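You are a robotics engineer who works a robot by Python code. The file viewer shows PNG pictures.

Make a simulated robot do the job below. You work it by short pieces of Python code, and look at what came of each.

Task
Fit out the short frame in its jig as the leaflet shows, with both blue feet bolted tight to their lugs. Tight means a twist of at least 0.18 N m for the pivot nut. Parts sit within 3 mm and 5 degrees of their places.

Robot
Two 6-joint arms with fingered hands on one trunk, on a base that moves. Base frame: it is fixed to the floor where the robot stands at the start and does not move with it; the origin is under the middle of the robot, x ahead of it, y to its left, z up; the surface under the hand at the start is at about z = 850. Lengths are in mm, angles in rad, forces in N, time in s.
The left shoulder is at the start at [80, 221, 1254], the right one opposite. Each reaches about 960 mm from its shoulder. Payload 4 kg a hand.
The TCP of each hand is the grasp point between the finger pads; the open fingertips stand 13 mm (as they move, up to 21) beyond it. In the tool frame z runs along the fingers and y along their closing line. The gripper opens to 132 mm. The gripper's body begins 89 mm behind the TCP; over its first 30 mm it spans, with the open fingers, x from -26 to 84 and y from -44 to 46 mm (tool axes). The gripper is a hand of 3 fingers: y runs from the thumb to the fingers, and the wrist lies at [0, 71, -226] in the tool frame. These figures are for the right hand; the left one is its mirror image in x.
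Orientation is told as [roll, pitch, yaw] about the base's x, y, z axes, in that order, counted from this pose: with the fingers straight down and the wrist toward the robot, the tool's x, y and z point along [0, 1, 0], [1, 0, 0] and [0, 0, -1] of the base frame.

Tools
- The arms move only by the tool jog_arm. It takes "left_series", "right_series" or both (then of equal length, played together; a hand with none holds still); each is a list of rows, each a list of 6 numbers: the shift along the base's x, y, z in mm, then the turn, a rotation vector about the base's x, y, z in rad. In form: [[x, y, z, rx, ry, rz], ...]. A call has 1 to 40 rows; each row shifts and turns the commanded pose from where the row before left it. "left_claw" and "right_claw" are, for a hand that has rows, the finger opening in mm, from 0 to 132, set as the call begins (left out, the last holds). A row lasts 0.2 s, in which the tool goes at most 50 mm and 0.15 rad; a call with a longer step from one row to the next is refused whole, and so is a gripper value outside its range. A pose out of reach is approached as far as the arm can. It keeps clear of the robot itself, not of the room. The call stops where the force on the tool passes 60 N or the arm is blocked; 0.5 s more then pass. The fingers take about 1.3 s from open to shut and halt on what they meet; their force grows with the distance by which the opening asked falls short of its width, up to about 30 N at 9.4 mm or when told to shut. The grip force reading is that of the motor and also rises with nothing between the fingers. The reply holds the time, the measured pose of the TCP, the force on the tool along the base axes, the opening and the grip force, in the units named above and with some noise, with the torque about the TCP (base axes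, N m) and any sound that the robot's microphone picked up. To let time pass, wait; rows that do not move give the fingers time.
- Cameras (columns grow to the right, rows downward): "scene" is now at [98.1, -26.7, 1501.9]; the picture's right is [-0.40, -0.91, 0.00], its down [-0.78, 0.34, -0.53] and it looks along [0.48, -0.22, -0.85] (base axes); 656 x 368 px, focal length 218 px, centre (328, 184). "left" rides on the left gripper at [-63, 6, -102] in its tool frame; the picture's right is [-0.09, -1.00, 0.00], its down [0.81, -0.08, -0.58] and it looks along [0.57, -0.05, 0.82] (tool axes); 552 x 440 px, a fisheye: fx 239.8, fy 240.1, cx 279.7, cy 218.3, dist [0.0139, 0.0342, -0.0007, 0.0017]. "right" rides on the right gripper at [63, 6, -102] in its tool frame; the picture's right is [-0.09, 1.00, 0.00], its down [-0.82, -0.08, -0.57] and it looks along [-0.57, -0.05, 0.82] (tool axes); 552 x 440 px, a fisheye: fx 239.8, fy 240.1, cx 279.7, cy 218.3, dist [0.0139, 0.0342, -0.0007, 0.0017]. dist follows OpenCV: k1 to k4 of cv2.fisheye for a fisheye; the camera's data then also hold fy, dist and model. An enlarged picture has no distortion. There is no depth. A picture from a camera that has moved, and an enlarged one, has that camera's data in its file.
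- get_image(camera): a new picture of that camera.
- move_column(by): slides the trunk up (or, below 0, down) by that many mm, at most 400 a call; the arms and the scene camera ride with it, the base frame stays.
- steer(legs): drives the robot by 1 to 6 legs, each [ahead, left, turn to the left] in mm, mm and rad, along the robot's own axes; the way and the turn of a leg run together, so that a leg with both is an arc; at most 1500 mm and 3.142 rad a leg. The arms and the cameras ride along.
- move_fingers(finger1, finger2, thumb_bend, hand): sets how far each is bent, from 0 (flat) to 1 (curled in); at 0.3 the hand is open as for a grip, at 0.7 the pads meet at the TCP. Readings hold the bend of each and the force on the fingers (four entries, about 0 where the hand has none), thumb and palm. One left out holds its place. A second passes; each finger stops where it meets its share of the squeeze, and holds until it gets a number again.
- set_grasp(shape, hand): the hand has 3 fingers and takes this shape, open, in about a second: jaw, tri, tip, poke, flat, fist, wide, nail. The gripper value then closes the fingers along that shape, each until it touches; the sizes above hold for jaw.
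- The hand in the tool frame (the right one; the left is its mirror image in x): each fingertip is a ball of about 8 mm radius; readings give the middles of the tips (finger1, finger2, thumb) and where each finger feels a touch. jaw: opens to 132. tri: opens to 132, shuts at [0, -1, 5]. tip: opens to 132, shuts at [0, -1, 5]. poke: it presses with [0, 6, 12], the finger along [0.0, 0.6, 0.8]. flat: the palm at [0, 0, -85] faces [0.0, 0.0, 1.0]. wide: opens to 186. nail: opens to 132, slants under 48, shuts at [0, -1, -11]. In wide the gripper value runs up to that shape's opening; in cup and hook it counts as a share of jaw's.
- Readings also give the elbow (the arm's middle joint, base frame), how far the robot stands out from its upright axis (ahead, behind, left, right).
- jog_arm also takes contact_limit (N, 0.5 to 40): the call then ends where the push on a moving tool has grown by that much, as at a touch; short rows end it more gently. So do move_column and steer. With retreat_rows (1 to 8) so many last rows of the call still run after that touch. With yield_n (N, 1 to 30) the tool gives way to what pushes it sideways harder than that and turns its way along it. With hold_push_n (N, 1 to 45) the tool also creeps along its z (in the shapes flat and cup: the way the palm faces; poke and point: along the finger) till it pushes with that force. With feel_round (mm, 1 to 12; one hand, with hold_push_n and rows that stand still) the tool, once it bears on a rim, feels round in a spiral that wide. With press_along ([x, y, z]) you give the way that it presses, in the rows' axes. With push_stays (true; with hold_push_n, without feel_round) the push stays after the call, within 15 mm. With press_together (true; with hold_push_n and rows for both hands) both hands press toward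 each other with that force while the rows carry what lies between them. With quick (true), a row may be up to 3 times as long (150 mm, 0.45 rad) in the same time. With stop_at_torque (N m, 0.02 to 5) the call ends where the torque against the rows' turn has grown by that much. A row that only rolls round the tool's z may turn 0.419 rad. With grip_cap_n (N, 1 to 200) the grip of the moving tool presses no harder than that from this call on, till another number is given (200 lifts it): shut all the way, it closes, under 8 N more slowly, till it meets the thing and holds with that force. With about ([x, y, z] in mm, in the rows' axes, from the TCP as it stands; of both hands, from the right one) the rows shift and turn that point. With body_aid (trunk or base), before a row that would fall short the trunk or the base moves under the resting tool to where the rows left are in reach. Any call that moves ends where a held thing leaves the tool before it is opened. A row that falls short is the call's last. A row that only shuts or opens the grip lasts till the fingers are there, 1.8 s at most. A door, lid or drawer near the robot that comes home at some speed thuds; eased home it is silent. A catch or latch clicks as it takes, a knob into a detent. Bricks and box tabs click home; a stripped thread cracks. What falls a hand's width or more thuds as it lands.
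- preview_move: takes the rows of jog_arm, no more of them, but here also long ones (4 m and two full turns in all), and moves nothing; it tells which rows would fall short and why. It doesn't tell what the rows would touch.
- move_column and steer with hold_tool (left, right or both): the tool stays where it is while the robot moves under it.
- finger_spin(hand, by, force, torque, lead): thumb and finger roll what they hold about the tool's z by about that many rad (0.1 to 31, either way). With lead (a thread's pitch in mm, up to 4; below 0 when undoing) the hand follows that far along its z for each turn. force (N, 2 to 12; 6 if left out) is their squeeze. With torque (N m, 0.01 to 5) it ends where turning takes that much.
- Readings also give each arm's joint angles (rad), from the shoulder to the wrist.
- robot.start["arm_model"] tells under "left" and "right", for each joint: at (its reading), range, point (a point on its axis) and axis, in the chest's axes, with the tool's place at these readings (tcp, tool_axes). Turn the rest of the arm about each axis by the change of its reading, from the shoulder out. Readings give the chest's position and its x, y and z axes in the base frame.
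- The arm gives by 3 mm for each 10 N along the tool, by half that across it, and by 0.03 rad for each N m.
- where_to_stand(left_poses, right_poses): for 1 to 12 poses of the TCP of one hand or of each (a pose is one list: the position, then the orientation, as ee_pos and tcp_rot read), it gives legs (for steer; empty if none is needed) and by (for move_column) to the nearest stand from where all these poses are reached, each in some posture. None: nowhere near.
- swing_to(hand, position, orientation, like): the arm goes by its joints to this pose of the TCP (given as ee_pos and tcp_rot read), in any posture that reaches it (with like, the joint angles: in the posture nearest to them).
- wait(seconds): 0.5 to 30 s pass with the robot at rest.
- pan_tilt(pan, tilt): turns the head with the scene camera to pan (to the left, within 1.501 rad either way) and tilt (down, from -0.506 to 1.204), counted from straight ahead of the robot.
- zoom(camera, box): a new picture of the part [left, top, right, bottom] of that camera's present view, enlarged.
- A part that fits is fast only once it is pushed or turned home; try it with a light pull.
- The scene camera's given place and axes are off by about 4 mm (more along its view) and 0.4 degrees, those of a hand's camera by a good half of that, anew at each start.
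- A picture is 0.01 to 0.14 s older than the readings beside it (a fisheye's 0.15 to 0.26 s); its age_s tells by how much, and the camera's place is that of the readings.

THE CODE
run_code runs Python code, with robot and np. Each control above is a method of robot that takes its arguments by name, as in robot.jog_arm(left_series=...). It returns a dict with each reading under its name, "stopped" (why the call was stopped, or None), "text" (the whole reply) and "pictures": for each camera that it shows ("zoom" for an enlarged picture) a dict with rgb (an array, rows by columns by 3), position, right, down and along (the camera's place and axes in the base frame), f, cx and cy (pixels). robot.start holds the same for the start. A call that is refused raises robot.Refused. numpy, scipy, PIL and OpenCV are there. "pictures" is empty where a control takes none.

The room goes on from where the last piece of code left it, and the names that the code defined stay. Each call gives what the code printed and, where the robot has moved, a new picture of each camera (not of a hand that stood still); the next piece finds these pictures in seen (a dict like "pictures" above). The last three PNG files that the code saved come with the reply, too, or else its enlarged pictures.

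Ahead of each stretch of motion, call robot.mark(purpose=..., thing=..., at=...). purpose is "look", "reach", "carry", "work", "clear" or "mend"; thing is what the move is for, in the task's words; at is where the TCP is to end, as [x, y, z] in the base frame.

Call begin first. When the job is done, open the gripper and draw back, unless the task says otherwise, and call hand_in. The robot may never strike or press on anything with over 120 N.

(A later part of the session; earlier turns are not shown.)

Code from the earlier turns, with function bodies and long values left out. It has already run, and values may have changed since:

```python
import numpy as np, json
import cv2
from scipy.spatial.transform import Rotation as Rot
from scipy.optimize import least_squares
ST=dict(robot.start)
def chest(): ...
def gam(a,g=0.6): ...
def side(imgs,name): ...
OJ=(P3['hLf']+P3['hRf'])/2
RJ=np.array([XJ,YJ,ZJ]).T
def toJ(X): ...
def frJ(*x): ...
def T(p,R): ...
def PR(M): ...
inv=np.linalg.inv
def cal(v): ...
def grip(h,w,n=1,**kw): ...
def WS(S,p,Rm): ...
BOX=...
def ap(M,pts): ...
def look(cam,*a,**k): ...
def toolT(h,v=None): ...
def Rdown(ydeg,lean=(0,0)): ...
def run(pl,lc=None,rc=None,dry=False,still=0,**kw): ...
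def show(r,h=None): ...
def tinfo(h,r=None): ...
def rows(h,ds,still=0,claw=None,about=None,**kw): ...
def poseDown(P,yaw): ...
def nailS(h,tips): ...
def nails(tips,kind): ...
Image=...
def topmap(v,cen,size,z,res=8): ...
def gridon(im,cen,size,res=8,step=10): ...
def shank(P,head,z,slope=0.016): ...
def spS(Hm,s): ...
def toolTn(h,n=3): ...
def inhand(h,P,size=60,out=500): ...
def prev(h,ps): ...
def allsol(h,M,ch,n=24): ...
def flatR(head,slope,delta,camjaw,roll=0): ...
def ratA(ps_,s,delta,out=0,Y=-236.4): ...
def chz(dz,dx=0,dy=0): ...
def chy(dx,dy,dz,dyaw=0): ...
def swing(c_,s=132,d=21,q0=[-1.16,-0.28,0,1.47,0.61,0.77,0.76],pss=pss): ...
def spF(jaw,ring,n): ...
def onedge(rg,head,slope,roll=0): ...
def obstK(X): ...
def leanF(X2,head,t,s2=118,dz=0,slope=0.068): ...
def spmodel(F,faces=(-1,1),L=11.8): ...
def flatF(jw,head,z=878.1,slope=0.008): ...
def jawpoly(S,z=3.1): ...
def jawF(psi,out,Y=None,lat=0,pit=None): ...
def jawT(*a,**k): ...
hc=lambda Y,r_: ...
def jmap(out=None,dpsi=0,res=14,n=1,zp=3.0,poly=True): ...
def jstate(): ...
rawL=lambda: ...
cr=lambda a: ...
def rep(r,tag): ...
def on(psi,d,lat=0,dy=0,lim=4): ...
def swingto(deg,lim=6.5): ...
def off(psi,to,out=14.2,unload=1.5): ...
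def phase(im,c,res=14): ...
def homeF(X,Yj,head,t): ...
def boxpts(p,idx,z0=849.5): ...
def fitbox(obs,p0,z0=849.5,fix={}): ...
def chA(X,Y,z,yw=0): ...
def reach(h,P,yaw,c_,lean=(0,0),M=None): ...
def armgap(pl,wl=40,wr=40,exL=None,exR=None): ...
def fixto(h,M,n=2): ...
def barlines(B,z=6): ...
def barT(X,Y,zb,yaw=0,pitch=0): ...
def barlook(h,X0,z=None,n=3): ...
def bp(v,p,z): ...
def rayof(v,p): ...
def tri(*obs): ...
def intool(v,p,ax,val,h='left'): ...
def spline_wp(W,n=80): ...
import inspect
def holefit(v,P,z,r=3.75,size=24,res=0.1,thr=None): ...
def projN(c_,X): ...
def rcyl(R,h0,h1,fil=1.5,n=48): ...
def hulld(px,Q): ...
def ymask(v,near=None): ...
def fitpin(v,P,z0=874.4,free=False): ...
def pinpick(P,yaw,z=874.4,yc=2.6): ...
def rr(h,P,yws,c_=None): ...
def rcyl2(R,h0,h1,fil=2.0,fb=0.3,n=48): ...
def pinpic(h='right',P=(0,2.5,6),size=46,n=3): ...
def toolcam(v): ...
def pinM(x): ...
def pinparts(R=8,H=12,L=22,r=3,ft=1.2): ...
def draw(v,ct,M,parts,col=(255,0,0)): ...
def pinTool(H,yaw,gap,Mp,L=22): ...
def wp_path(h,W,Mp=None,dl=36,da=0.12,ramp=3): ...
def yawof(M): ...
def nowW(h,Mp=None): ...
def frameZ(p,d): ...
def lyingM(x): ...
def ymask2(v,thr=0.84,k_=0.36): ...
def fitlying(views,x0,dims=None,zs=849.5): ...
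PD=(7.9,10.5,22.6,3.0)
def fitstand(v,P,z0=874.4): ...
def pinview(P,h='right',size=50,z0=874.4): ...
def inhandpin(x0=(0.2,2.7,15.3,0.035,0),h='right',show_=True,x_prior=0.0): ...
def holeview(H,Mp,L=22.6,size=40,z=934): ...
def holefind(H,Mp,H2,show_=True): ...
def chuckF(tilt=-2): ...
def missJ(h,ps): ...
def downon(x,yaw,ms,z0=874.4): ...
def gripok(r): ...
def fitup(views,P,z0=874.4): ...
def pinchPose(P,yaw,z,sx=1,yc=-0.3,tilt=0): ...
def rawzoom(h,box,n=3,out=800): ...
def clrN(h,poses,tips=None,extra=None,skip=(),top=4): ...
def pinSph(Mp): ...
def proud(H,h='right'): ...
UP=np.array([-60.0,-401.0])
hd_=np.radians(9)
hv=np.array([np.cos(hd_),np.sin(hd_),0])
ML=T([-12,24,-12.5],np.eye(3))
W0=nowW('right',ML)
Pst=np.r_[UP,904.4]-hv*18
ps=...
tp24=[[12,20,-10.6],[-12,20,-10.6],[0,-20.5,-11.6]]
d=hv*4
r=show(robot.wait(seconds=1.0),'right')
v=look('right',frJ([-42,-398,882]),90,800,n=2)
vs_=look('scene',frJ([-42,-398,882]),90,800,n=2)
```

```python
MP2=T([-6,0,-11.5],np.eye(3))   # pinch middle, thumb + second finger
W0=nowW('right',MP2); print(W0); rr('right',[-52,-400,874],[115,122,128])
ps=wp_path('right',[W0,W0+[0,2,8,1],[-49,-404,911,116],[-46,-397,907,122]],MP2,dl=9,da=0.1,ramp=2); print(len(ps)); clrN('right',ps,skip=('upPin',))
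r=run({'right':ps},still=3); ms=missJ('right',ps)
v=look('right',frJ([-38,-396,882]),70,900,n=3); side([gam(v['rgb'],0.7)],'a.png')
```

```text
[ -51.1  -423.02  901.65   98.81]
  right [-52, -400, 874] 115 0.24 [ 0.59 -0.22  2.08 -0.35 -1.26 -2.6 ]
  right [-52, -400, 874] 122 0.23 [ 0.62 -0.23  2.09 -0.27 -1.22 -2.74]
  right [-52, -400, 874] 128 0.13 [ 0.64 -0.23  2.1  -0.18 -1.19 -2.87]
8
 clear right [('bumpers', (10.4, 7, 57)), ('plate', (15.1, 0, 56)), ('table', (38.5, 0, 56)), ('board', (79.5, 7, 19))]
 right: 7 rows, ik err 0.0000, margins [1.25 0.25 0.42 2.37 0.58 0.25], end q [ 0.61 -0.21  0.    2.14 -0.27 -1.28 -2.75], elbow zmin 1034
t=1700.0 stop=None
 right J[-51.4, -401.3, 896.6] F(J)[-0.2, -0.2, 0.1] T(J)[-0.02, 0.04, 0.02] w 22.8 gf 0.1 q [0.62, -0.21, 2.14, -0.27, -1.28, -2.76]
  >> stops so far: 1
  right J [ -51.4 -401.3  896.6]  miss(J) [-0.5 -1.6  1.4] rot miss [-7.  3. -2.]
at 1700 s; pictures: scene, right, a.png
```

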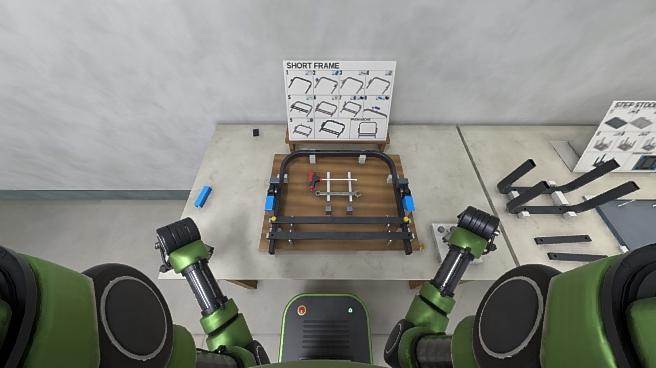

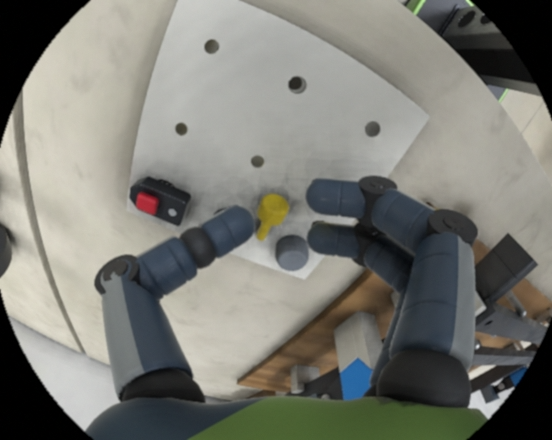

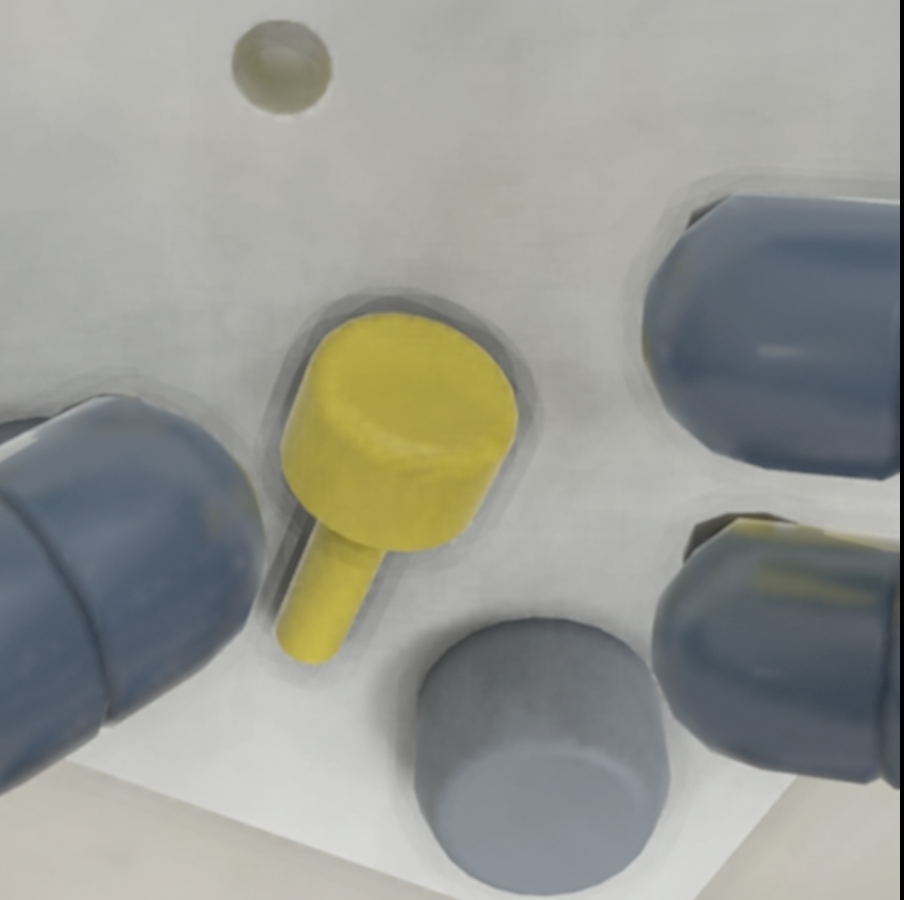

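```python
xL,MLy=fitlying([v],[-41,-398,881.5,0.2,-0.2],dims=PD,zs=874.4)
print('tip',toJ(ap(MLy,[[0,0,22.6]])[0]).round(1),'head mid',toJ(ap(MLy,[[0,0,-4.6]])[0]).round(1))
```

```text
[ -35.16 -400.24  882.01    0.15   -0.24] [  8.5 -13.7] rms 1.63
tip [ -13.4 -397.   876.7] head mid [ -39.6 -400.9  883.1]
at 1700 s; pictures: a.png
```

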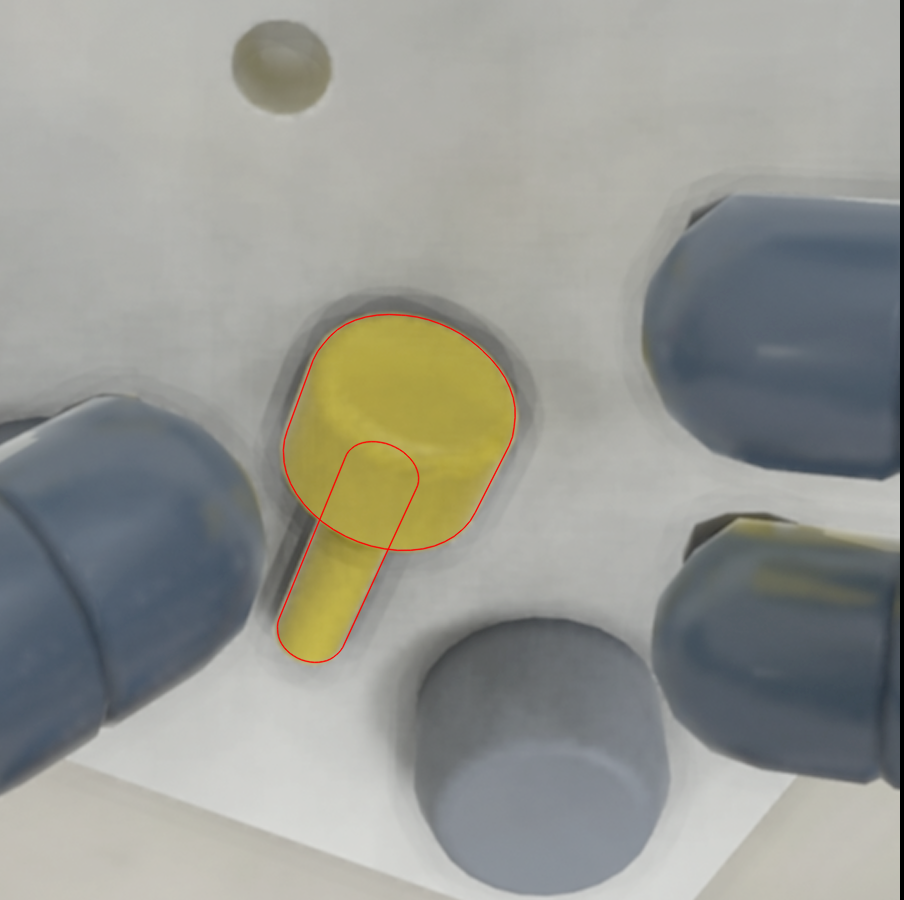

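```python
c_=cal(v)
BP=np.array([(415,730),(418,700),(440,660),(480,630),(540,617),(600,628),(645,665),(665,730),(670,780),(660,825),(630,865),(590,886),(540,893),(490,884),(450,858),(425,820),(415,775)],float)
def cone(R0,R1,H,f=1.5,n=48):
    t=np.linspace(0,2*np.pi,n,endpoint=False); P=[np.c_[R0*np.cos(t),R0*np.sin(t),np.zeros(n)]]
    for a in np.linspace(0,np.pi/2,4): r=R1-f+f*np.cos(a); P.append(np.c_[r*np.cos(t),r*np.sin(t),np.full(n,H-f+f*np.sin(a))])
    return np.vstack(P)
def res(x): return hulld(projN(c_,(cone(*x[2:5])+[x[0],x[1],874.4])@RJ.T+OJ),BP)
s=least_squares(res,[-15,-372.5,11,9,15.6]); print(s.x.round(2),np.sqrt(np.mean(s.fun**2)))
side([draw(v,c_,T(frJ([s.x[0],s.x[1],874.4]),RJ),[cone(*s.x[2:5])])],'a.png')
B2=np.array([s.x[0],s.x[1]-45.0]); Rb0,Rb1,Hb=s.x[2:5]
def bump_d(X,c):
    rho=np.linalg.norm(X[:,:2]-c,axis=1); z=X[:,2]-874.4; zz=np.linspace(0,Hb,20); rr_=Rb0+(Rb1-Rb0)*zz/Hb-np.maximum(0,zz-Hb+1)*0.5
    return np.hypot(np.maximum(0,rho[:,None]-rr_),z[:,None]-zz).min(1)
hm=toJ(ap(MLy,[[0,0,-4.6]])[0])
for yw in(118,123.5):
  for lam in(0,10,18):
    for w in(17,9):
        Rm=Rdown(yw); pl_=Rm@np.array([-0.44,0.9,0]); Rm=Rot.from_rotvec(-pl_*np.radians(lam)).as_matrix()@Rm
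        M=T(frJ([hm[0],hm[1],874.4+9.6])-Rm@[-5.85,0.5,-11.8],Rm); t=w/2+8; tp=[[12,t,-11],[-12,t,-11],[0,-t,-12]]
        S=np.vstack([nailS('right',tp),nails(tp,'nail')]); W=WS(S,*PR(M)); X=(W[:,:3]-OJ)@RJ
        print(yw,lam,w,'z axis',(RJ.T@Rm[:,2]).round(2),'b2 %.1f b1 %.1f floor %.1f'%((bump_d(X,B2)-W[:,3]).min(),(bump_d(X,s.x[:2])-W[:,3]).min(),(X[:,2]-W[:,3]).min()-874.4))
```

```text
[ -12.83 -374.05   11.21   10.7    12.2 ] 1.6519087222586444
118 0 17 z axis [ 0.  0. -1.] b2 3.2 b1 11.6 floor -1.8
118 0 9 z axis [ 0.  0. -1.] b2 4.2 b1 11.2 floor -1.8
118 10 17 z axis [ 0.17  0.01 -0.98] b2 4.1 b1 11.4 floor -5.9
118 10 9 z axis [ 0.17  0.01 -0.98] b2 5.3 b1 11.1 floor -5.6
118 18 17 z axis [ 0.31  0.01 -0.95] b2 4.7 b1 10.7 floor -8.9
118 18 9 z axis [ 0.31  0.01 -0.95] b2 6.1 b1 11.0 floor -8.4
123.5 0 17 z axis [ 0.  0. -1.] b2 1.0 b1 13.2 floor -1.8
123.5 0 9 z axis [ 0.  0. -1.] b2 2.3 b1 12.4 floor -1.8
123.5 10 17 z axis [ 0.17  0.02 -0.98] b2 2.1 b1 12.9 floor -5.9
123.5 10 9 z axis [ 0.17  0.02 -0.98] b2 3.5 b1 12.3 floor -5.6
123.5 18 17 z axis [ 0.31  0.04 -0.95] b2 2.7 b1 12.0 floor -8.9
123.5 18 9 z axis [ 0.31  0.04 -0.95] b2 4.5 b1 11.7 floor -8.4
at 1700 s; pictures: a.png
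```

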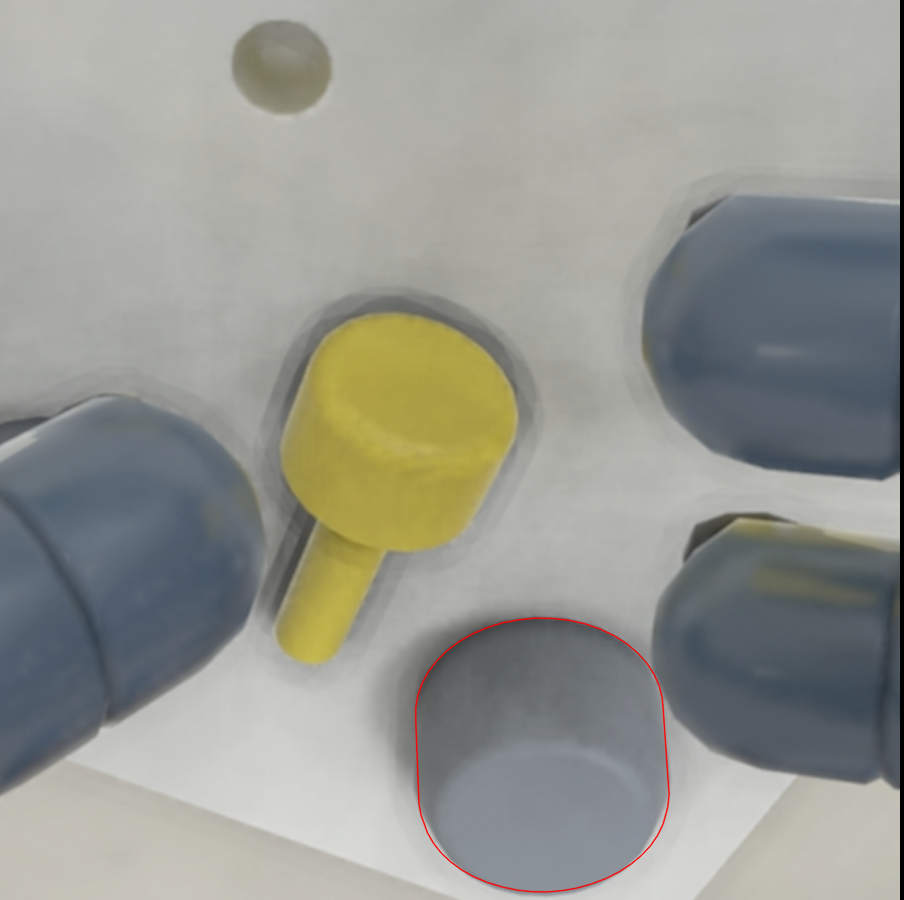

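```python
def pinchL(hm,yaw,zs,sx=-1): Rm=Rdown(yaw); return T(frJ([hm[0],hm[1],zs])-Rm@[5.85*sx,0.5,-1.5],Rm)
Mg=pinchL(hm,121.5,874.4); e,rv=fixto('right',Mg); d=e+0.6*ms*[1,1,0]; dz=d[2]+9
r=rows('right',[(d[0]*0.5,d[1]*0.5,dz*0.3,*(rv/2)),(d[0]*0.5,d[1]*0.5,dz*0.3,*(rv/2)),(0,0,dz*0.4)],still=3,claw=18.5)
def lyingview(xL,zs,size=60):
    v=look('right',ap(lyingM(xL),[[0,0,4]])[0],size,900,n=3); c_=cal(v); im=cv2.GaussianBlur(v['rgb'].astype(np.float32),(0,0),1.5)
    c=ymask2(v,k_=0.33); t=np.roll(c,-6,0)-np.roll(c,6,0); t/=np.linalg.norm(t,axis=1)[:,None]+1e-9; nrm=np.c_[-t[:,1],t[:,0]]
    if ((c-c.mean(0))*nrm).sum()<0: nrm=-nrm
    o_=np.clip(c+nrm*10,0,899).astype(int); px=im[o_[:,1],o_[:,0]]; ok=(px[:,0]>=px[:,2]-2)&(px.min(1)>50); ok=ok&np.roll(ok,8)&np.roll(ok,-8); c=c[ok][::3]; a,b=pinparts(*PD,ft=0.9)
    def res(x):
        M=lyingM(x); return np.r_[np.minimum(hulld(projN(c_,ap(M,a)),c),hulld(projN(c_,ap(M,b)),c)),np.repeat(10*(x[2]-xL[2]),10),np.repeat(200*(x[4]-xL[4]),6)]
    s=least_squares(res,xL[:5],loss='soft_l1',f_scale=3,x_scale=[1,1,1,.03,.03]); M=lyingM(s.x); Mt=toolT('right',v); Mi=inv(Mt)@M
    print(' lying',s.x[:3].round(2),np.degrees(s.x[3:5]).round(1),'rms',np.sqrt(np.mean(s.fun**2)).round(2),'head mid in tool',ap(Mi,[[0,0,-4.6]])[0].round(2),'skew',np.degrees(np.arctan2(-Mi[1,2],abs(Mi[0,2]))).round(1))
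    side([draw(v,c_,M,(a,b))],'a.png'); return s.x,M,Mt
xL2,ML2,Mt=lyingview(xL,874.4); tinfo('right',r)
```

```text
to go [  6.8  -2.9 -23.6] [ 7. -2. -7.]
t=1701.3 stop=None
 right J[-44.6, -405.2, 882.3] F(J)[0.5, 0.1, -0.4] T(J)[0.01, 0.05, -0.01] w 18.1 gf 0.1 q [0.62, -0.2, 2.09, -0.26, -1.24, -2.74]
  >> stops so far: 1
 lying [ -34.58 -400.43  882.18] [  8.3 -13.3] rms 1.98 head mid in tool [-6.76  0.77 -1.31] skew 23.6
  tipsJ [[-63.8, -397.0, 892.9], [-43.3, -383.9, 892.3], [-35.1, -421.3, 894.3]] TCP [ -44.3 -405.3  881.9]
   [] tips [[12.1, 17.4, -10.9], [-12.2, 17.6, -10.3], [0.6, -18.4, -12.4]] F [0.1, 0.1, 0.0, 0.0, 0.1, 0.0]
at 1701 s; pictures: scene, right, a.png
```

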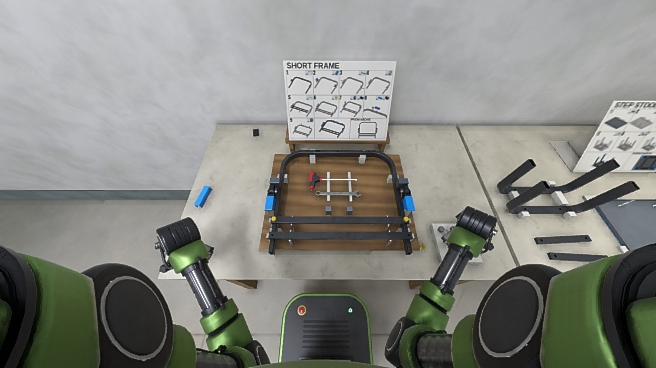

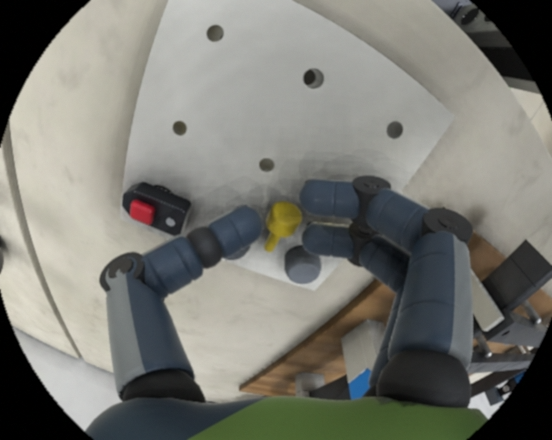

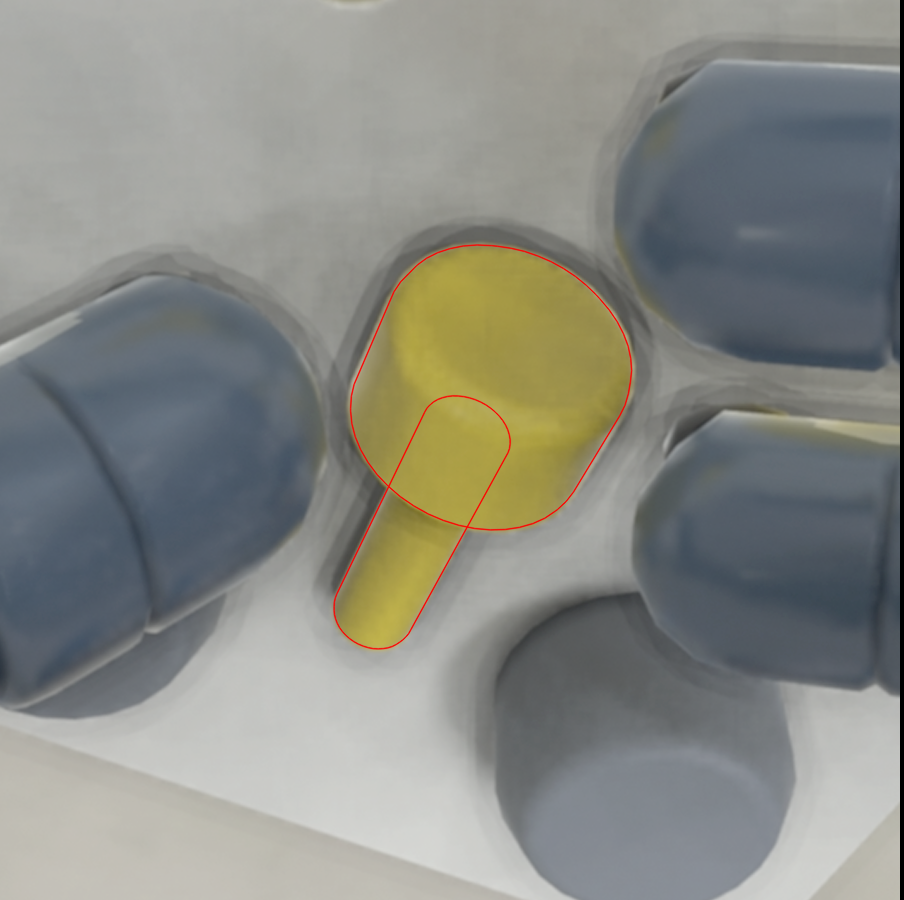

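```python
r=rows('right',[(0.2,0.1,-3),(0,0,-2.5)]+[(0,0,-1.4)]*4,contact_limit=3); tinfo('right',r)
xL3,ML3,Mt=lyingview(xL2,874.4)
```

```text
t=1703.2 stop=stopped in row 6 (right hand): the force on the tool changed by as much as was asked; the commanded pose now lies on the row's line, as far along as the tool got
 right J[-44.4, -404.5, 874.2] F(J)[0.6, -0.1, 2.0] T(J)[-0.04, -0.04, -0.01] w 18.2 gf 0.1 q [0.62, -0.2, 2.07, -0.26, -1.22, -2.74]
  >> stops so far: 1 | stopped in row 6 (right hand): the force on the tool changed by as much as was asked; the commanded pose now lies on the row's line, as far along as the tool got
  tipsJ [[-63.5, -396.8, 885.2], [-43.0, -383.8, 884.6], [-34.9, -421.2, 886.7]] TCP [ -44.1 -405.2  874.3]
   ['right_touch: [-, -, [-0.5, -16.0, -1.5]]'] tips [[12.1, 17.4, -10.9], [-12.2, 17.6, -10.3], [0.6, -18.4, -12.4]] F [0.0, 0.0, 0.0, 0.0, 1.9, 0.0]
 lying [ -34.56 -399.6   882.62] [  8.  -13.1] rms 2.6 head mid in tool [-6.93  1.56 -9.37] skew 23.8
at 1703 s; pictures: scene, right, a.png
```

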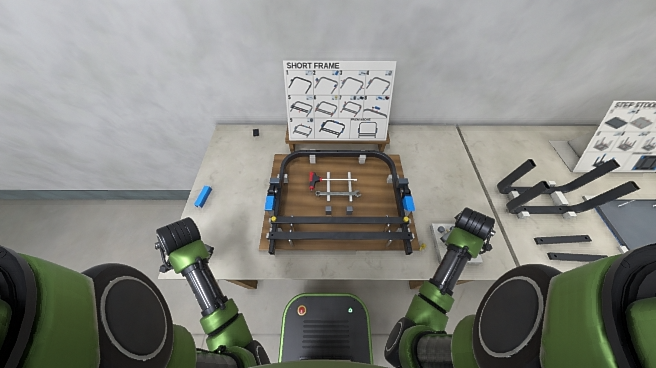

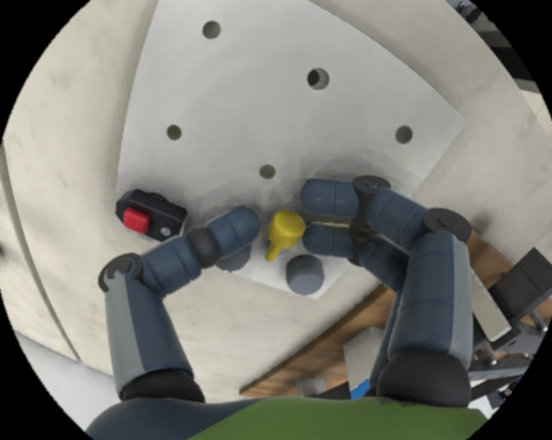

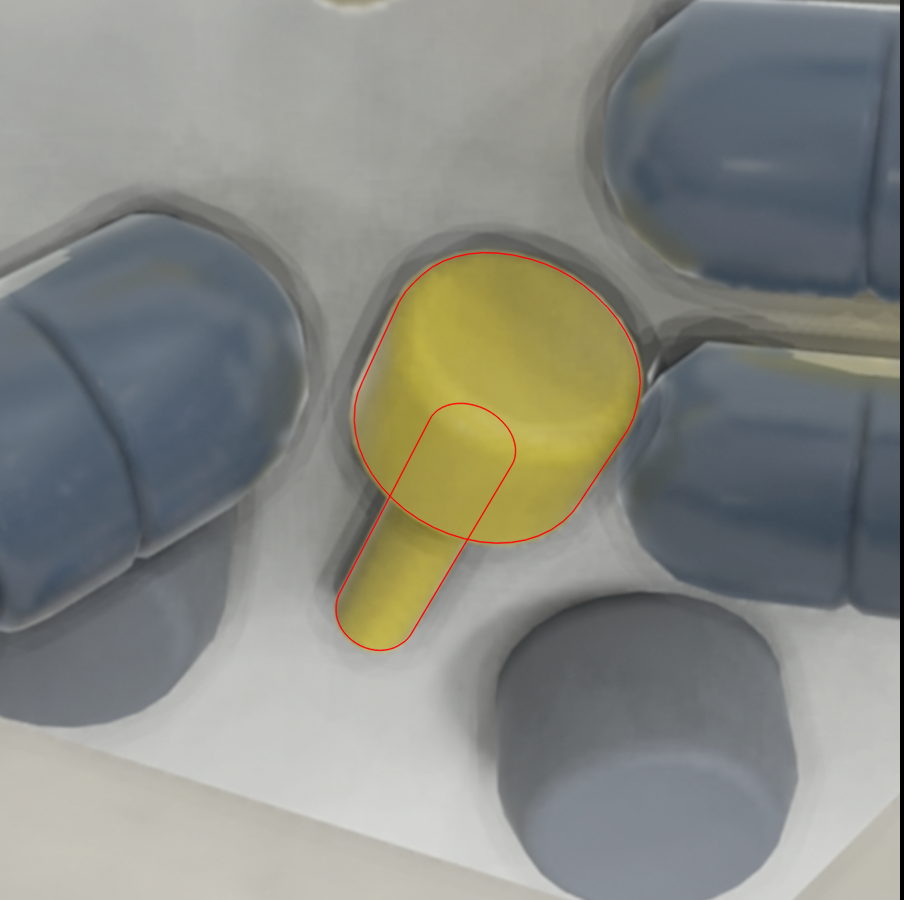

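```python
r=grip('right',0,3,grip_cap_n=6,hold_push_n=3); tinfo('right',r)
v=look('right',ap(toolT('right'),[[-12,-2,-9]])[0],60,900,n=2); side([gam(v['rgb'],0.7)],'a.png')
```

```text
t=1705.8 stop=None
 right J[-45.1, -405.6, 872.9] F(J)[0.9, 0.2, 3.2] T(J)[0.02, -0.03, -0.01] w 8.1 gf 6.0 q [0.62, -0.2, 2.07, -0.26, -1.22, -2.74]
  >> stops so far: 1
  tips [[12.3, 5.5, -11.8], [-11.9, 12.3, -10.5], [0.0, -14.0, -12.8]] forces [0.1, 4.1, 0.0, 0.0, 5.7, 0.0]
  tipsJ [[-58.2, -407.3, 884.6], [-41.3, -388.8, 883.4], [-37.5, -417.4, 885.6]] TCP [ -44.9 -405.5  872.8]
   ['right_touch: [-, [-9.5, 7.2, -9.6], [-1.9, -9.0, -8.8]]'] tips [[12.3, 5.5, -11.8], [-11.9, 12.3, -10.5], [0.0, -14.0, -12.8]] F [0.1, 4.1, 0.0, 0.0, 5.7, 0.0]
at 1706 s; pictures: scene, right, a.png
```

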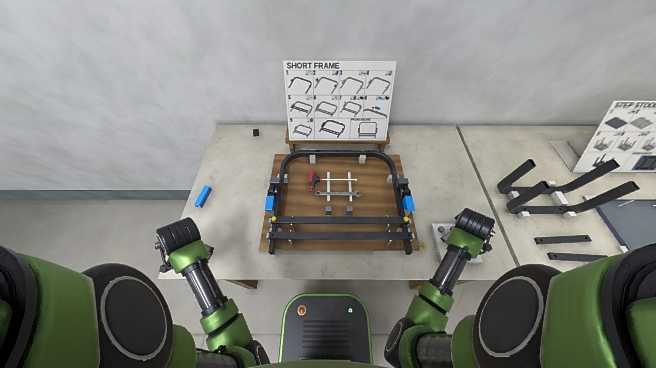

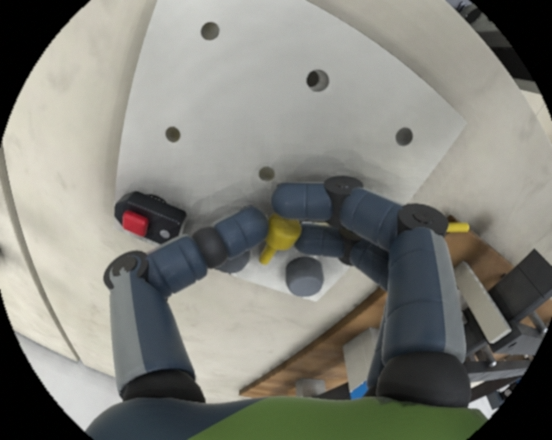

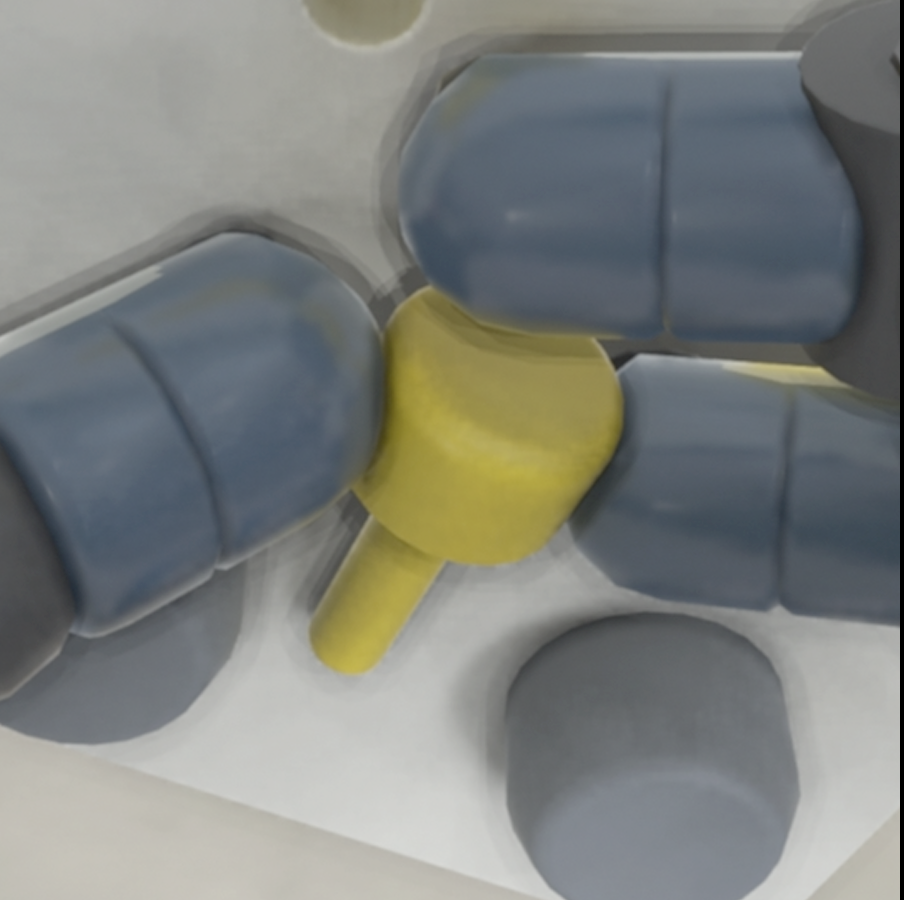

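```python
robot.mark(purpose="carry", thing="yellow pin", at=frJ([-92,-120,908]).tolist())
r=rows('right',[(0,0,2),(0,0,5),(0,0,8),(0,0,6)],still=3); tinfo('right',r)
def pinG(x):
    """x: head middle in the tool, skew about z, angle from tool z"""
    sk,th_=x[3],x[4]; u=np.array([-np.cos(sk),-np.sin(sk),0]); p=np.array([-np.sin(sk),np.cos(sk),0]); a=u*np.sin(th_)+np.array([0,0,1.])*np.cos(th_)+p*(x[5] if len(x)>5 else 0); a/=np.linalg.norm(a)
    b=np.cross(p,a); b/=np.linalg.norm(b); return T(np.array(x[:3])+a*4.6,np.c_[b,np.cross(a,b),a])
def inhandG(x0,zp=-11.3,h='right',wsk=0,wth=0,minb=50,size=56):
    Mt=toolT(h); v=look(h,ap(Mt@pinG(x0),[[0,0,5]])[0],size,900,n=3); ct=toolcam(v); im=cv2.GaussianBlur(v['rgb'].astype(np.float32),(0,0),1.5)
    c=ymask2(v,k_=0.33); t=np.roll(c,-6,0)-np.roll(c,6,0); t/=np.linalg.norm(t,axis=1)[:,None]+1e-9; nrm=np.c_[-t[:,1],t[:,0]]
    if ((c-c.mean(0))*nrm).sum()<0: nrm=-nrm
    a,b=pinparts(*PD,ft=0.9); tp=np.array(ST[h+'_fingertips']); S=nailS(h,tp); keep=np.ones(len(c),bool)
    for s_i in S[:42]:
        q=projN(ct,[s_i[:3]])[0]; dist=np.linalg.norm(s_i[:3]-ct['position']); keep&=np.linalg.norm(c-q,axis=1)>(s_i[3]+1.2)*ct['f']/dist if dist<np.linalg.norm(np.array(x0[:3])-ct['position'])+4 else True
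    c=c[keep][::2]
    def res(x):
        M=pinG(x); return np.r_[np.minimum(hulld(projN(ct,ap(M,a)),c),hulld(projN(ct,ap(M,b)),c)),np.repeat((x[2]-zp)*3,10),np.repeat((x[3]-x0[3])*wsk,6),np.repeat((x[4]-x0[4])*wth,6),[x[5]*(1e4 if not wsk else 0) for _ in x[5:]]]
    s=least_squares(res,x0,x_scale=[1,1,1]+[.02]*(len(x0)-3),loss='soft_l1',f_scale=3); M=pinG(s.x)
    print(' head mid',s.x[:3].round(2),'skew, angle',np.degrees(s.x[3:]).round(1),'rms',np.sqrt(np.mean(s.fun**2)).round(2),'tip',ap(M,[[0,0,PD[2]]])[0].round(1))
    o=draw(v,ct,M,(a,b))
    for p in c: o[int(p[1]),int(p[0])]=(0,255,0)
    side([o],'a.png'); return M,s.x
MG,xg=inhandG([-6,-1,-10.5,0.42,1.34],zp=-10)
```

```text
t=1707.2 stop=None
 right J[-44.9, -406.0, 893.4] F(J)[-0.2, 0.3, 0.5] T(J)[0.0, -0.01, -0.01] w 8.0 gf 6.1 q [0.62, -0.19, 2.12, -0.26, -1.28, -2.76]
  >> stops so far: 1
  tipsJ [[-57.8, -407.7, 905.5], [-40.8, -389.2, 904.2], [-37.1, -417.8, 906.4]] TCP [ -44.5 -405.9  893.6]
   ['right_touch: [-, [-9.9, 7.4, -10.6], [-3.7, -7.9, -11.4]]'] tips [[12.3, 5.5, -11.8], [-11.9, 12.3, -10.5], [0.0, -14.0, -12.8]] F [0.1, 4.0, 0.1, 0.0, 3.9, 0.0]
 head mid [-11.41  -1.33  -5.65] skew, angle [27.3 78.5] rms 9.73 tip [-35.1 -13.6  -0.2]
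at 1707 s; pictures: scene, right, a.png
```

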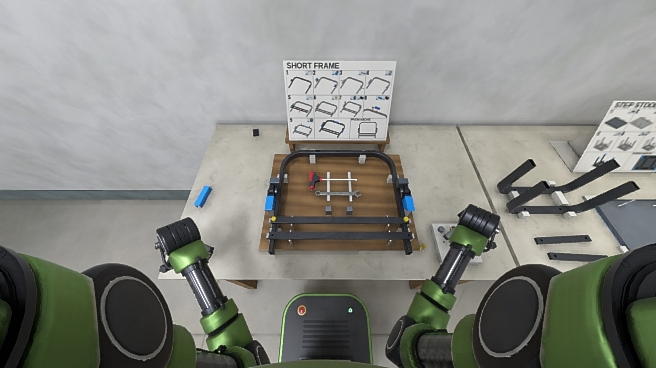

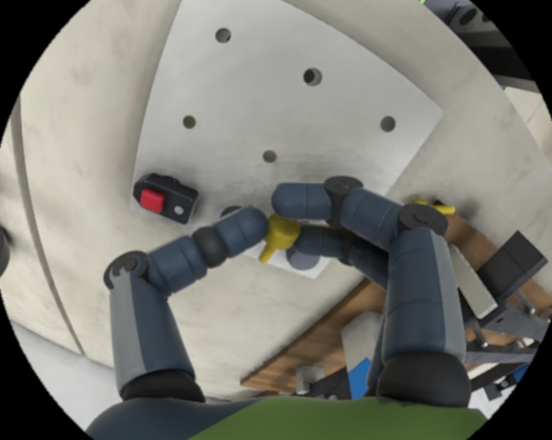

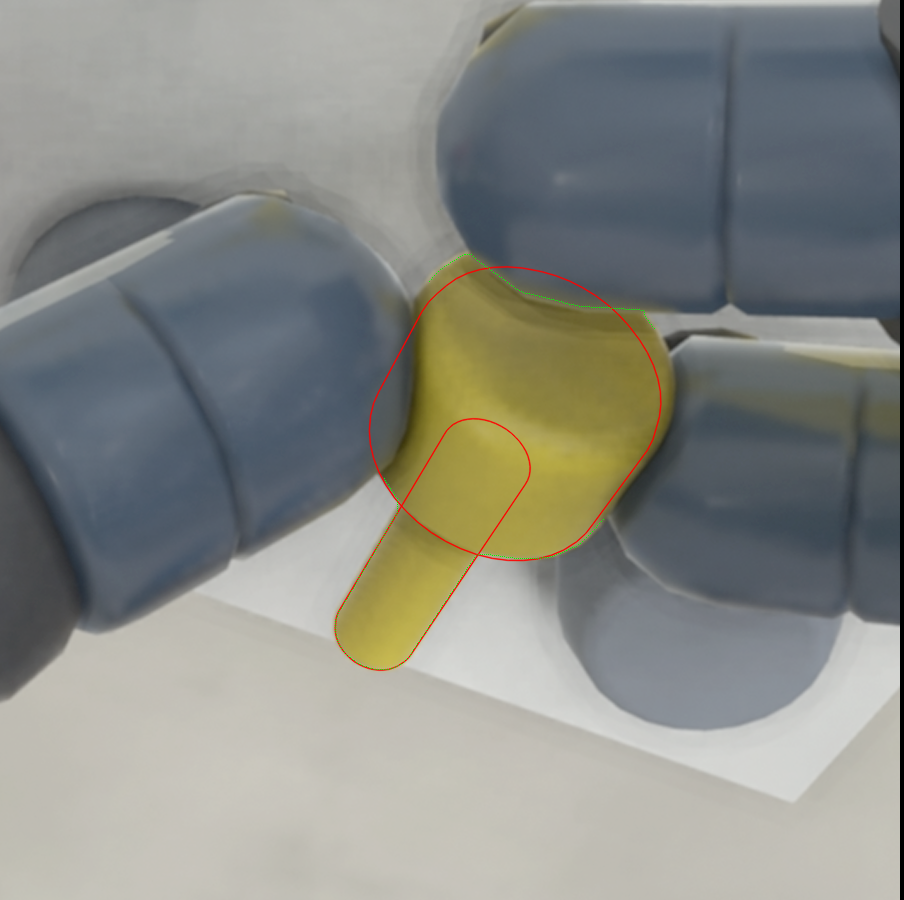

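```python
s3=inspect.getsource(inhandG).replace("s_i[3]+1.2","s_i[3]+2.6"); exec(s3)
MG,xg=inhandG([-6,-1,-10.5,0.42,1.34],zp=-10.3)
```

```text
head mid [-7.34 -0.73 -9.97] skew, angle [26.7 77.6] rms 1.76 tip [-31.1 -12.7  -4.1]
at 1707 s; pictures: a.png
```

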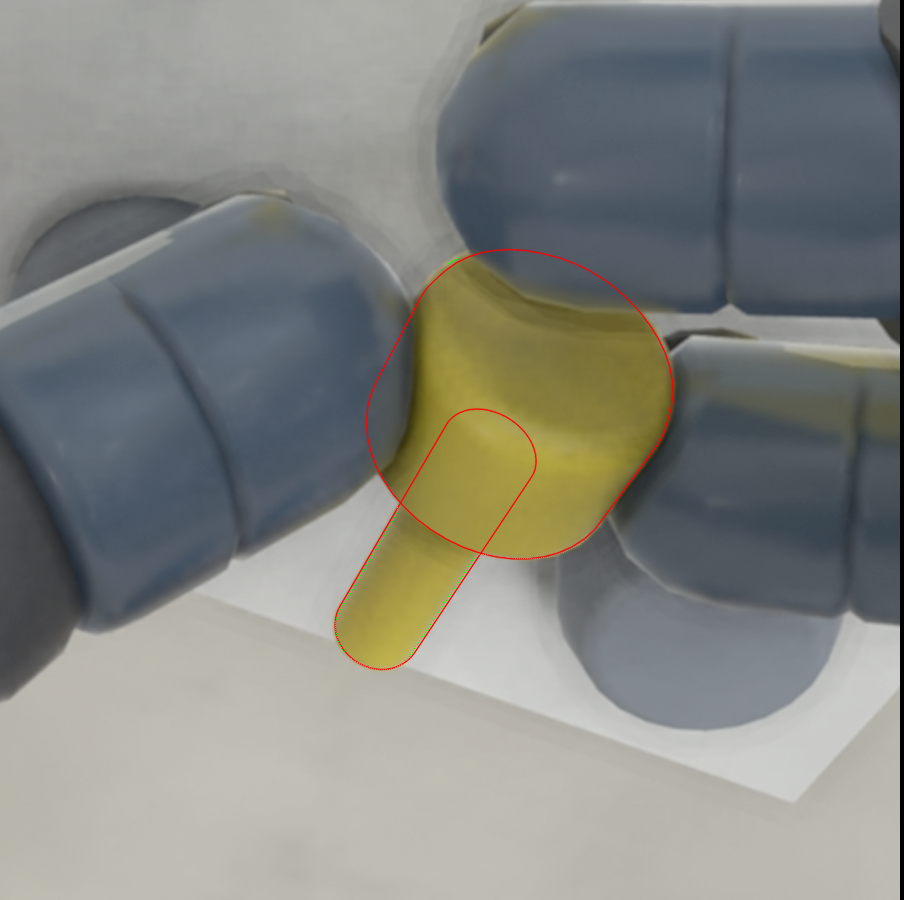

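```python
MC=T([-6.3,-0.5,-11.2],np.eye(3)); YV=116.7
for Y in(-130,-110,-60,0):
    rr('right',[-94,Y-3,906],[YV]); rr('right',[-76,Y-3,950],[YV])
print({k:BOX[k] for k in('pinsR','cradR','stopsR','tubeR','wedgeR')})
def arcC(Xf,Y,zb=922.):
    P=[]
    for ph,R_ in zip((104,90,75,60,45,30,18,10,6),(22,21.5,21.5,22,23,24.5,27,31,35)): P.append([Xf-R_*np.sin(np.radians(ph)),Y,zb+R_*np.cos(np.radians(ph))])
    P[-1][0]=Xf-3.0; return np.array(P)
def simpivot(C,th0,Xf,zb=922.):
    th_=th0; out=[]
    for c in C:
        while th_>-0.5:
            s=np.linspace(5.6,27.4,30); X=c[0]+s*np.sin(th_); z=c[2]-s*np.cos(th_); d=np.hypot(np.maximum(0,Xf-X),np.maximum(0,np.maximum(zb-z,z-zb-12)))
            if d.min()>=2.95: break
            th_-=0.003
        out.append(th_)
    return np.degrees(out)
A=arcC(-67.4,-110); Af=spline_wp(np.c_[A,np.full(len(A),YV)],40)
print(A.round(1).tolist()); print(simpivot(Af,np.radians(77.6),-67.4)[::3].round(0))
clrN('right',[PR(poseDown(w[:3],w[3])@inv(MC)) for w in Af])
```

```text
right [-94, -133, 906] 116.7 0.06 [-0.47 -0.4   2.32 -0.73 -1.84 -1.8 ]
  right [-76, -133, 950] 116.7 0.07 [-0.43 -0.3   2.38 -0.76 -1.93 -1.94]
  right [-94, -113, 906] 116.7 0.09 [-0.54 -0.37  2.3  -0.74 -1.89 -1.75]
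  right [-76, -113, 950] 116.7 0.02 [-0.5  -0.28  2.36 -0.78 -1.98 -1.9 ]
  right [-94, -63, 906] 116.7 -0.03 [-0.7  -0.28  2.23 -0.76 -2.01 -1.65]
  right [-76, -63, 950] 116.7 -0.7 [-0.64 -0.24  2.32 -0.78 -2.01 -1.78]
  right [-94, -3, 906] 116.7 -0.97 [-0.83 -0.22  2.16 -0.73 -2.01 -1.54]
  right [-76, -3, 950] 116.7 -1.63 [-0.78 -0.19  2.25 -0.76 -2.01 -1.66]
{'pinsR': ([-75, -174, 860], [19, -166, 929.5]), 'cradR': ([56, -266, 860], [85, -241, 914]), 'stopsR': ([-65, -250, 860], [10, -241, 931]), 'tubeR': ([-110, -238.5, 888], [320, -222.5, 923.4]), 'wedgeR': ([42, -266, 860], [56, -241, 928])}
[[-88.7, -110.0, 916.7], [-88.9, -110.0, 922.0], [-88.2, -110.0, 927.6], [-86.5, -110.0, 933.0], [-83.7, -110.0, 938.3], [-79.6, -110.0, 943.2], [-75.7, -110.0, 947.7], [-72.8, -110.0, 952.5], [-70.4, -110.0, 956.8]]
[78. 78. 78. 68. 59. 50. 42. 33. 25. 18. 12.  7.  4.  0.]
 clear right [('bar2', (1.6, 0, 35)), ('pinsR', (10.6, 0, 36)), ('board', (43.5, 0, 55)), ('bar1', (49.1, 0, 38))]
at 1707 s; pictures: none, as the robot has not moved
```

```python
c0=chest(); chz_=lambda z:(c0[0]+[0,0,z-c0[0][2]],c0[1])
for z in(1410,1460,1500,1540):
    c_=chz_(z); o=[]
    for h,P,yw in(('right',[-94,-123,906],YV),('right',[-76,-123,950],YV),('right',[-60,-233,950],YV),('right',[-66,-306,850],247),('right',[38,100,906],297),('right',[20,100,950],297),('right',[-55,230,950],285),('right',[62,37,875],270),('right',[-115,230,905],270),('left',[62,-37,875],90),('left',[-115,-230,905],90),('left',[-115,230,905],90),('right',[-115,-230,905],90),('left',[-106,474,850],255),('left',[147,-243,958],180)):
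        o.append(round(float(reach(h,P,yw,c_)[0]),2))
    print(z,o)
```

```text
1410 [0.08, 0.05, 0.14, 0.07, 0.18, 0.09, 0.41, 0.43, 0.4, 0.57, 0.32, 0.03, 0.03, 0.09, 0.53]
1460 [0.06, 0.13, 0.09, 0.18, 0.29, 0.19, 0.52, 0.54, 0.46, 0.66, 0.37, 0.01, 0.01, 0.09, 0.32]
1500 [0.05, 0.1, 0.07, 0.27, 0.37, 0.28, 0.62, 0.55, 0.49, 0.67, 0.41, 0.01, 0.01, 0.11, -0.19]
1540 [0.06, 0.1, 0.07, 0.29, 0.47, 0.37, 0.62, 0.56, 0.49, 0.69, 0.46, 0.02, 0.02, 0.13, -0.87]
at 1707 s; pictures: none, as the robot has not moved
```

```python
BOX.pop('upPin',None); W0=nowW('right',MC); print(W0)
ps=wp_path('right',[W0,[-48,-375,935,120],[-78,-270,960,117],[-96,-185,958,116.7],[-100.5,-135,938,YV],[-100.5,-125,917,YV]],MC,dl=24,ramp=3)
print(len(ps),[toJ(ap(T(p,R_),[MC[:3,3]])[0]).round().tolist() for p,R_ in ps]); clrN('right',ps,extra=pinSph(MG)); run({'right':ps},dry=True)
```

```text
[ -38.84 -403.02  904.84  121.87]
18 [[-39.0, -403.0, 905.0], [-40.0, -400.0, 910.0], [-43.0, -393.0, 919.0], [-46.0, -382.0, 930.0], [-53.0, -362.0, 941.0], [-59.0, -342.0, 948.0], [-65.0, -321.0, 954.0], [-71.0, -298.0, 958.0], [-77.0, -276.0, 960.0], [-82.0, -255.0, 960.0], [-87.0, -233.0, 959.0], [-93.0, -209.0, 959.0], [-96.0, -187.0, 958.0], [-99.0, -165.0, 954.0], [-101.0, -143.0, 944.0], [-101.0, -132.0, 933.0], [-101.0, -127.0, 923.0], [-101.0, -125.0, 917.0]]
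 clear right [('bumpers', (4.2, 0, 62)), ('bar2', (5.7, 15, 62)), ('pinsR', (8.4, 17, 35)), ('plate', (18.9, 0, 55))]
 right: 17 rows, ik err 0.0000, margins [1.25 0.02 0.1  2.12 0.12 0.25], end q [-0.51 -0.42  0.    2.33 -0.73 -1.86 -1.76], elbow zmin 1035
every row is in reach
at 1707 s; pictures: scene
```

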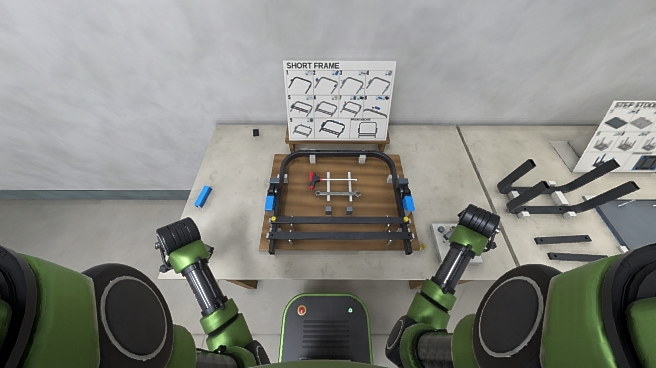

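```python
ps=wp_path('right',[W0,[-48,-375,935,119],[-76,-270,961,112],[-93,-185,959,111],[-100.5,-133,938,115],[-100.5,-123,917,YV]],MC,dl=24,ramp=3)
clrN('right',ps[1:],extra=pinSph(MG))
r=run({'right':ps},still=3); tinfo('right',r); ms=missJ('right',ps); print(nowW('right',MC))
MG,xg=inhandG(xg,zp=-10.3); imA=Image.open('a.png'); imA=np.array(imA)
vb=look('right',frJ([-60,-95,930]),70,900,n=3)
side([imA,gridon(topmap(vb,(-58,-95),44,934,20),(-58,-95),44,20,2)],'a.png'); print(toJ(cal(vb)['position']))
```

```text
clear right [('bar2', (5.7, 14, 62)), ('pinsR', (8.7, 16, 35)), ('bumpers', (9.3, 0, 62)), ('stopsR', (20.9, 8, 62))]
 right: 17 rows, ik err 0.0000, margins [1.25 0.05 0.12 2.11 0.09 0.25], end q [-0.52 -0.41  0.    2.33 -0.74 -1.87 -1.76], elbow zmin 1035
t=1711.3 stop=None
 right J[-107.1, -124.7, 905.6] F(J)[-0.1, -0.1, 0.0] T(J)[-0.02, -0.02, 0.0] w 8.0 gf 6.0 q [-0.53, -0.42, 2.33, -0.74, -1.87, -1.74]
  >> stops so far: 1
  right J [-107.1 -124.7  905.6]  miss(J) [-0.4  0.8  0. ] rot miss [-2. -2. -3.]
  tipsJ [[-120.5, -125.8, 917.1], [-101.9, -108.8, 915.8], [-100.8, -137.7, 918.1]] TCP [-107.  -125.2  905.3]
   ['right_touch: [-, [-8.7, 7.0, -10.6], [-3.3, -8.0, -11.2]]'] tips [[12.3, 5.5, -11.8], [-11.9, 12.3, -10.5], [0.0, -14.0, -12.8]] F [0.0, 3.8, 0.1, 0.1, 4.0, 0.0]
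[-101.18 -122.8   916.51  116.57]
 head mid [ -7.49  -0.66 -10.04] skew, angle [26.7 77.9] rms 2.44 tip [-31.2 -12.6  -4.3]
[-165.4  -148.49 1004.71]
at 1711 s; pictures: scene, right, a.png
```

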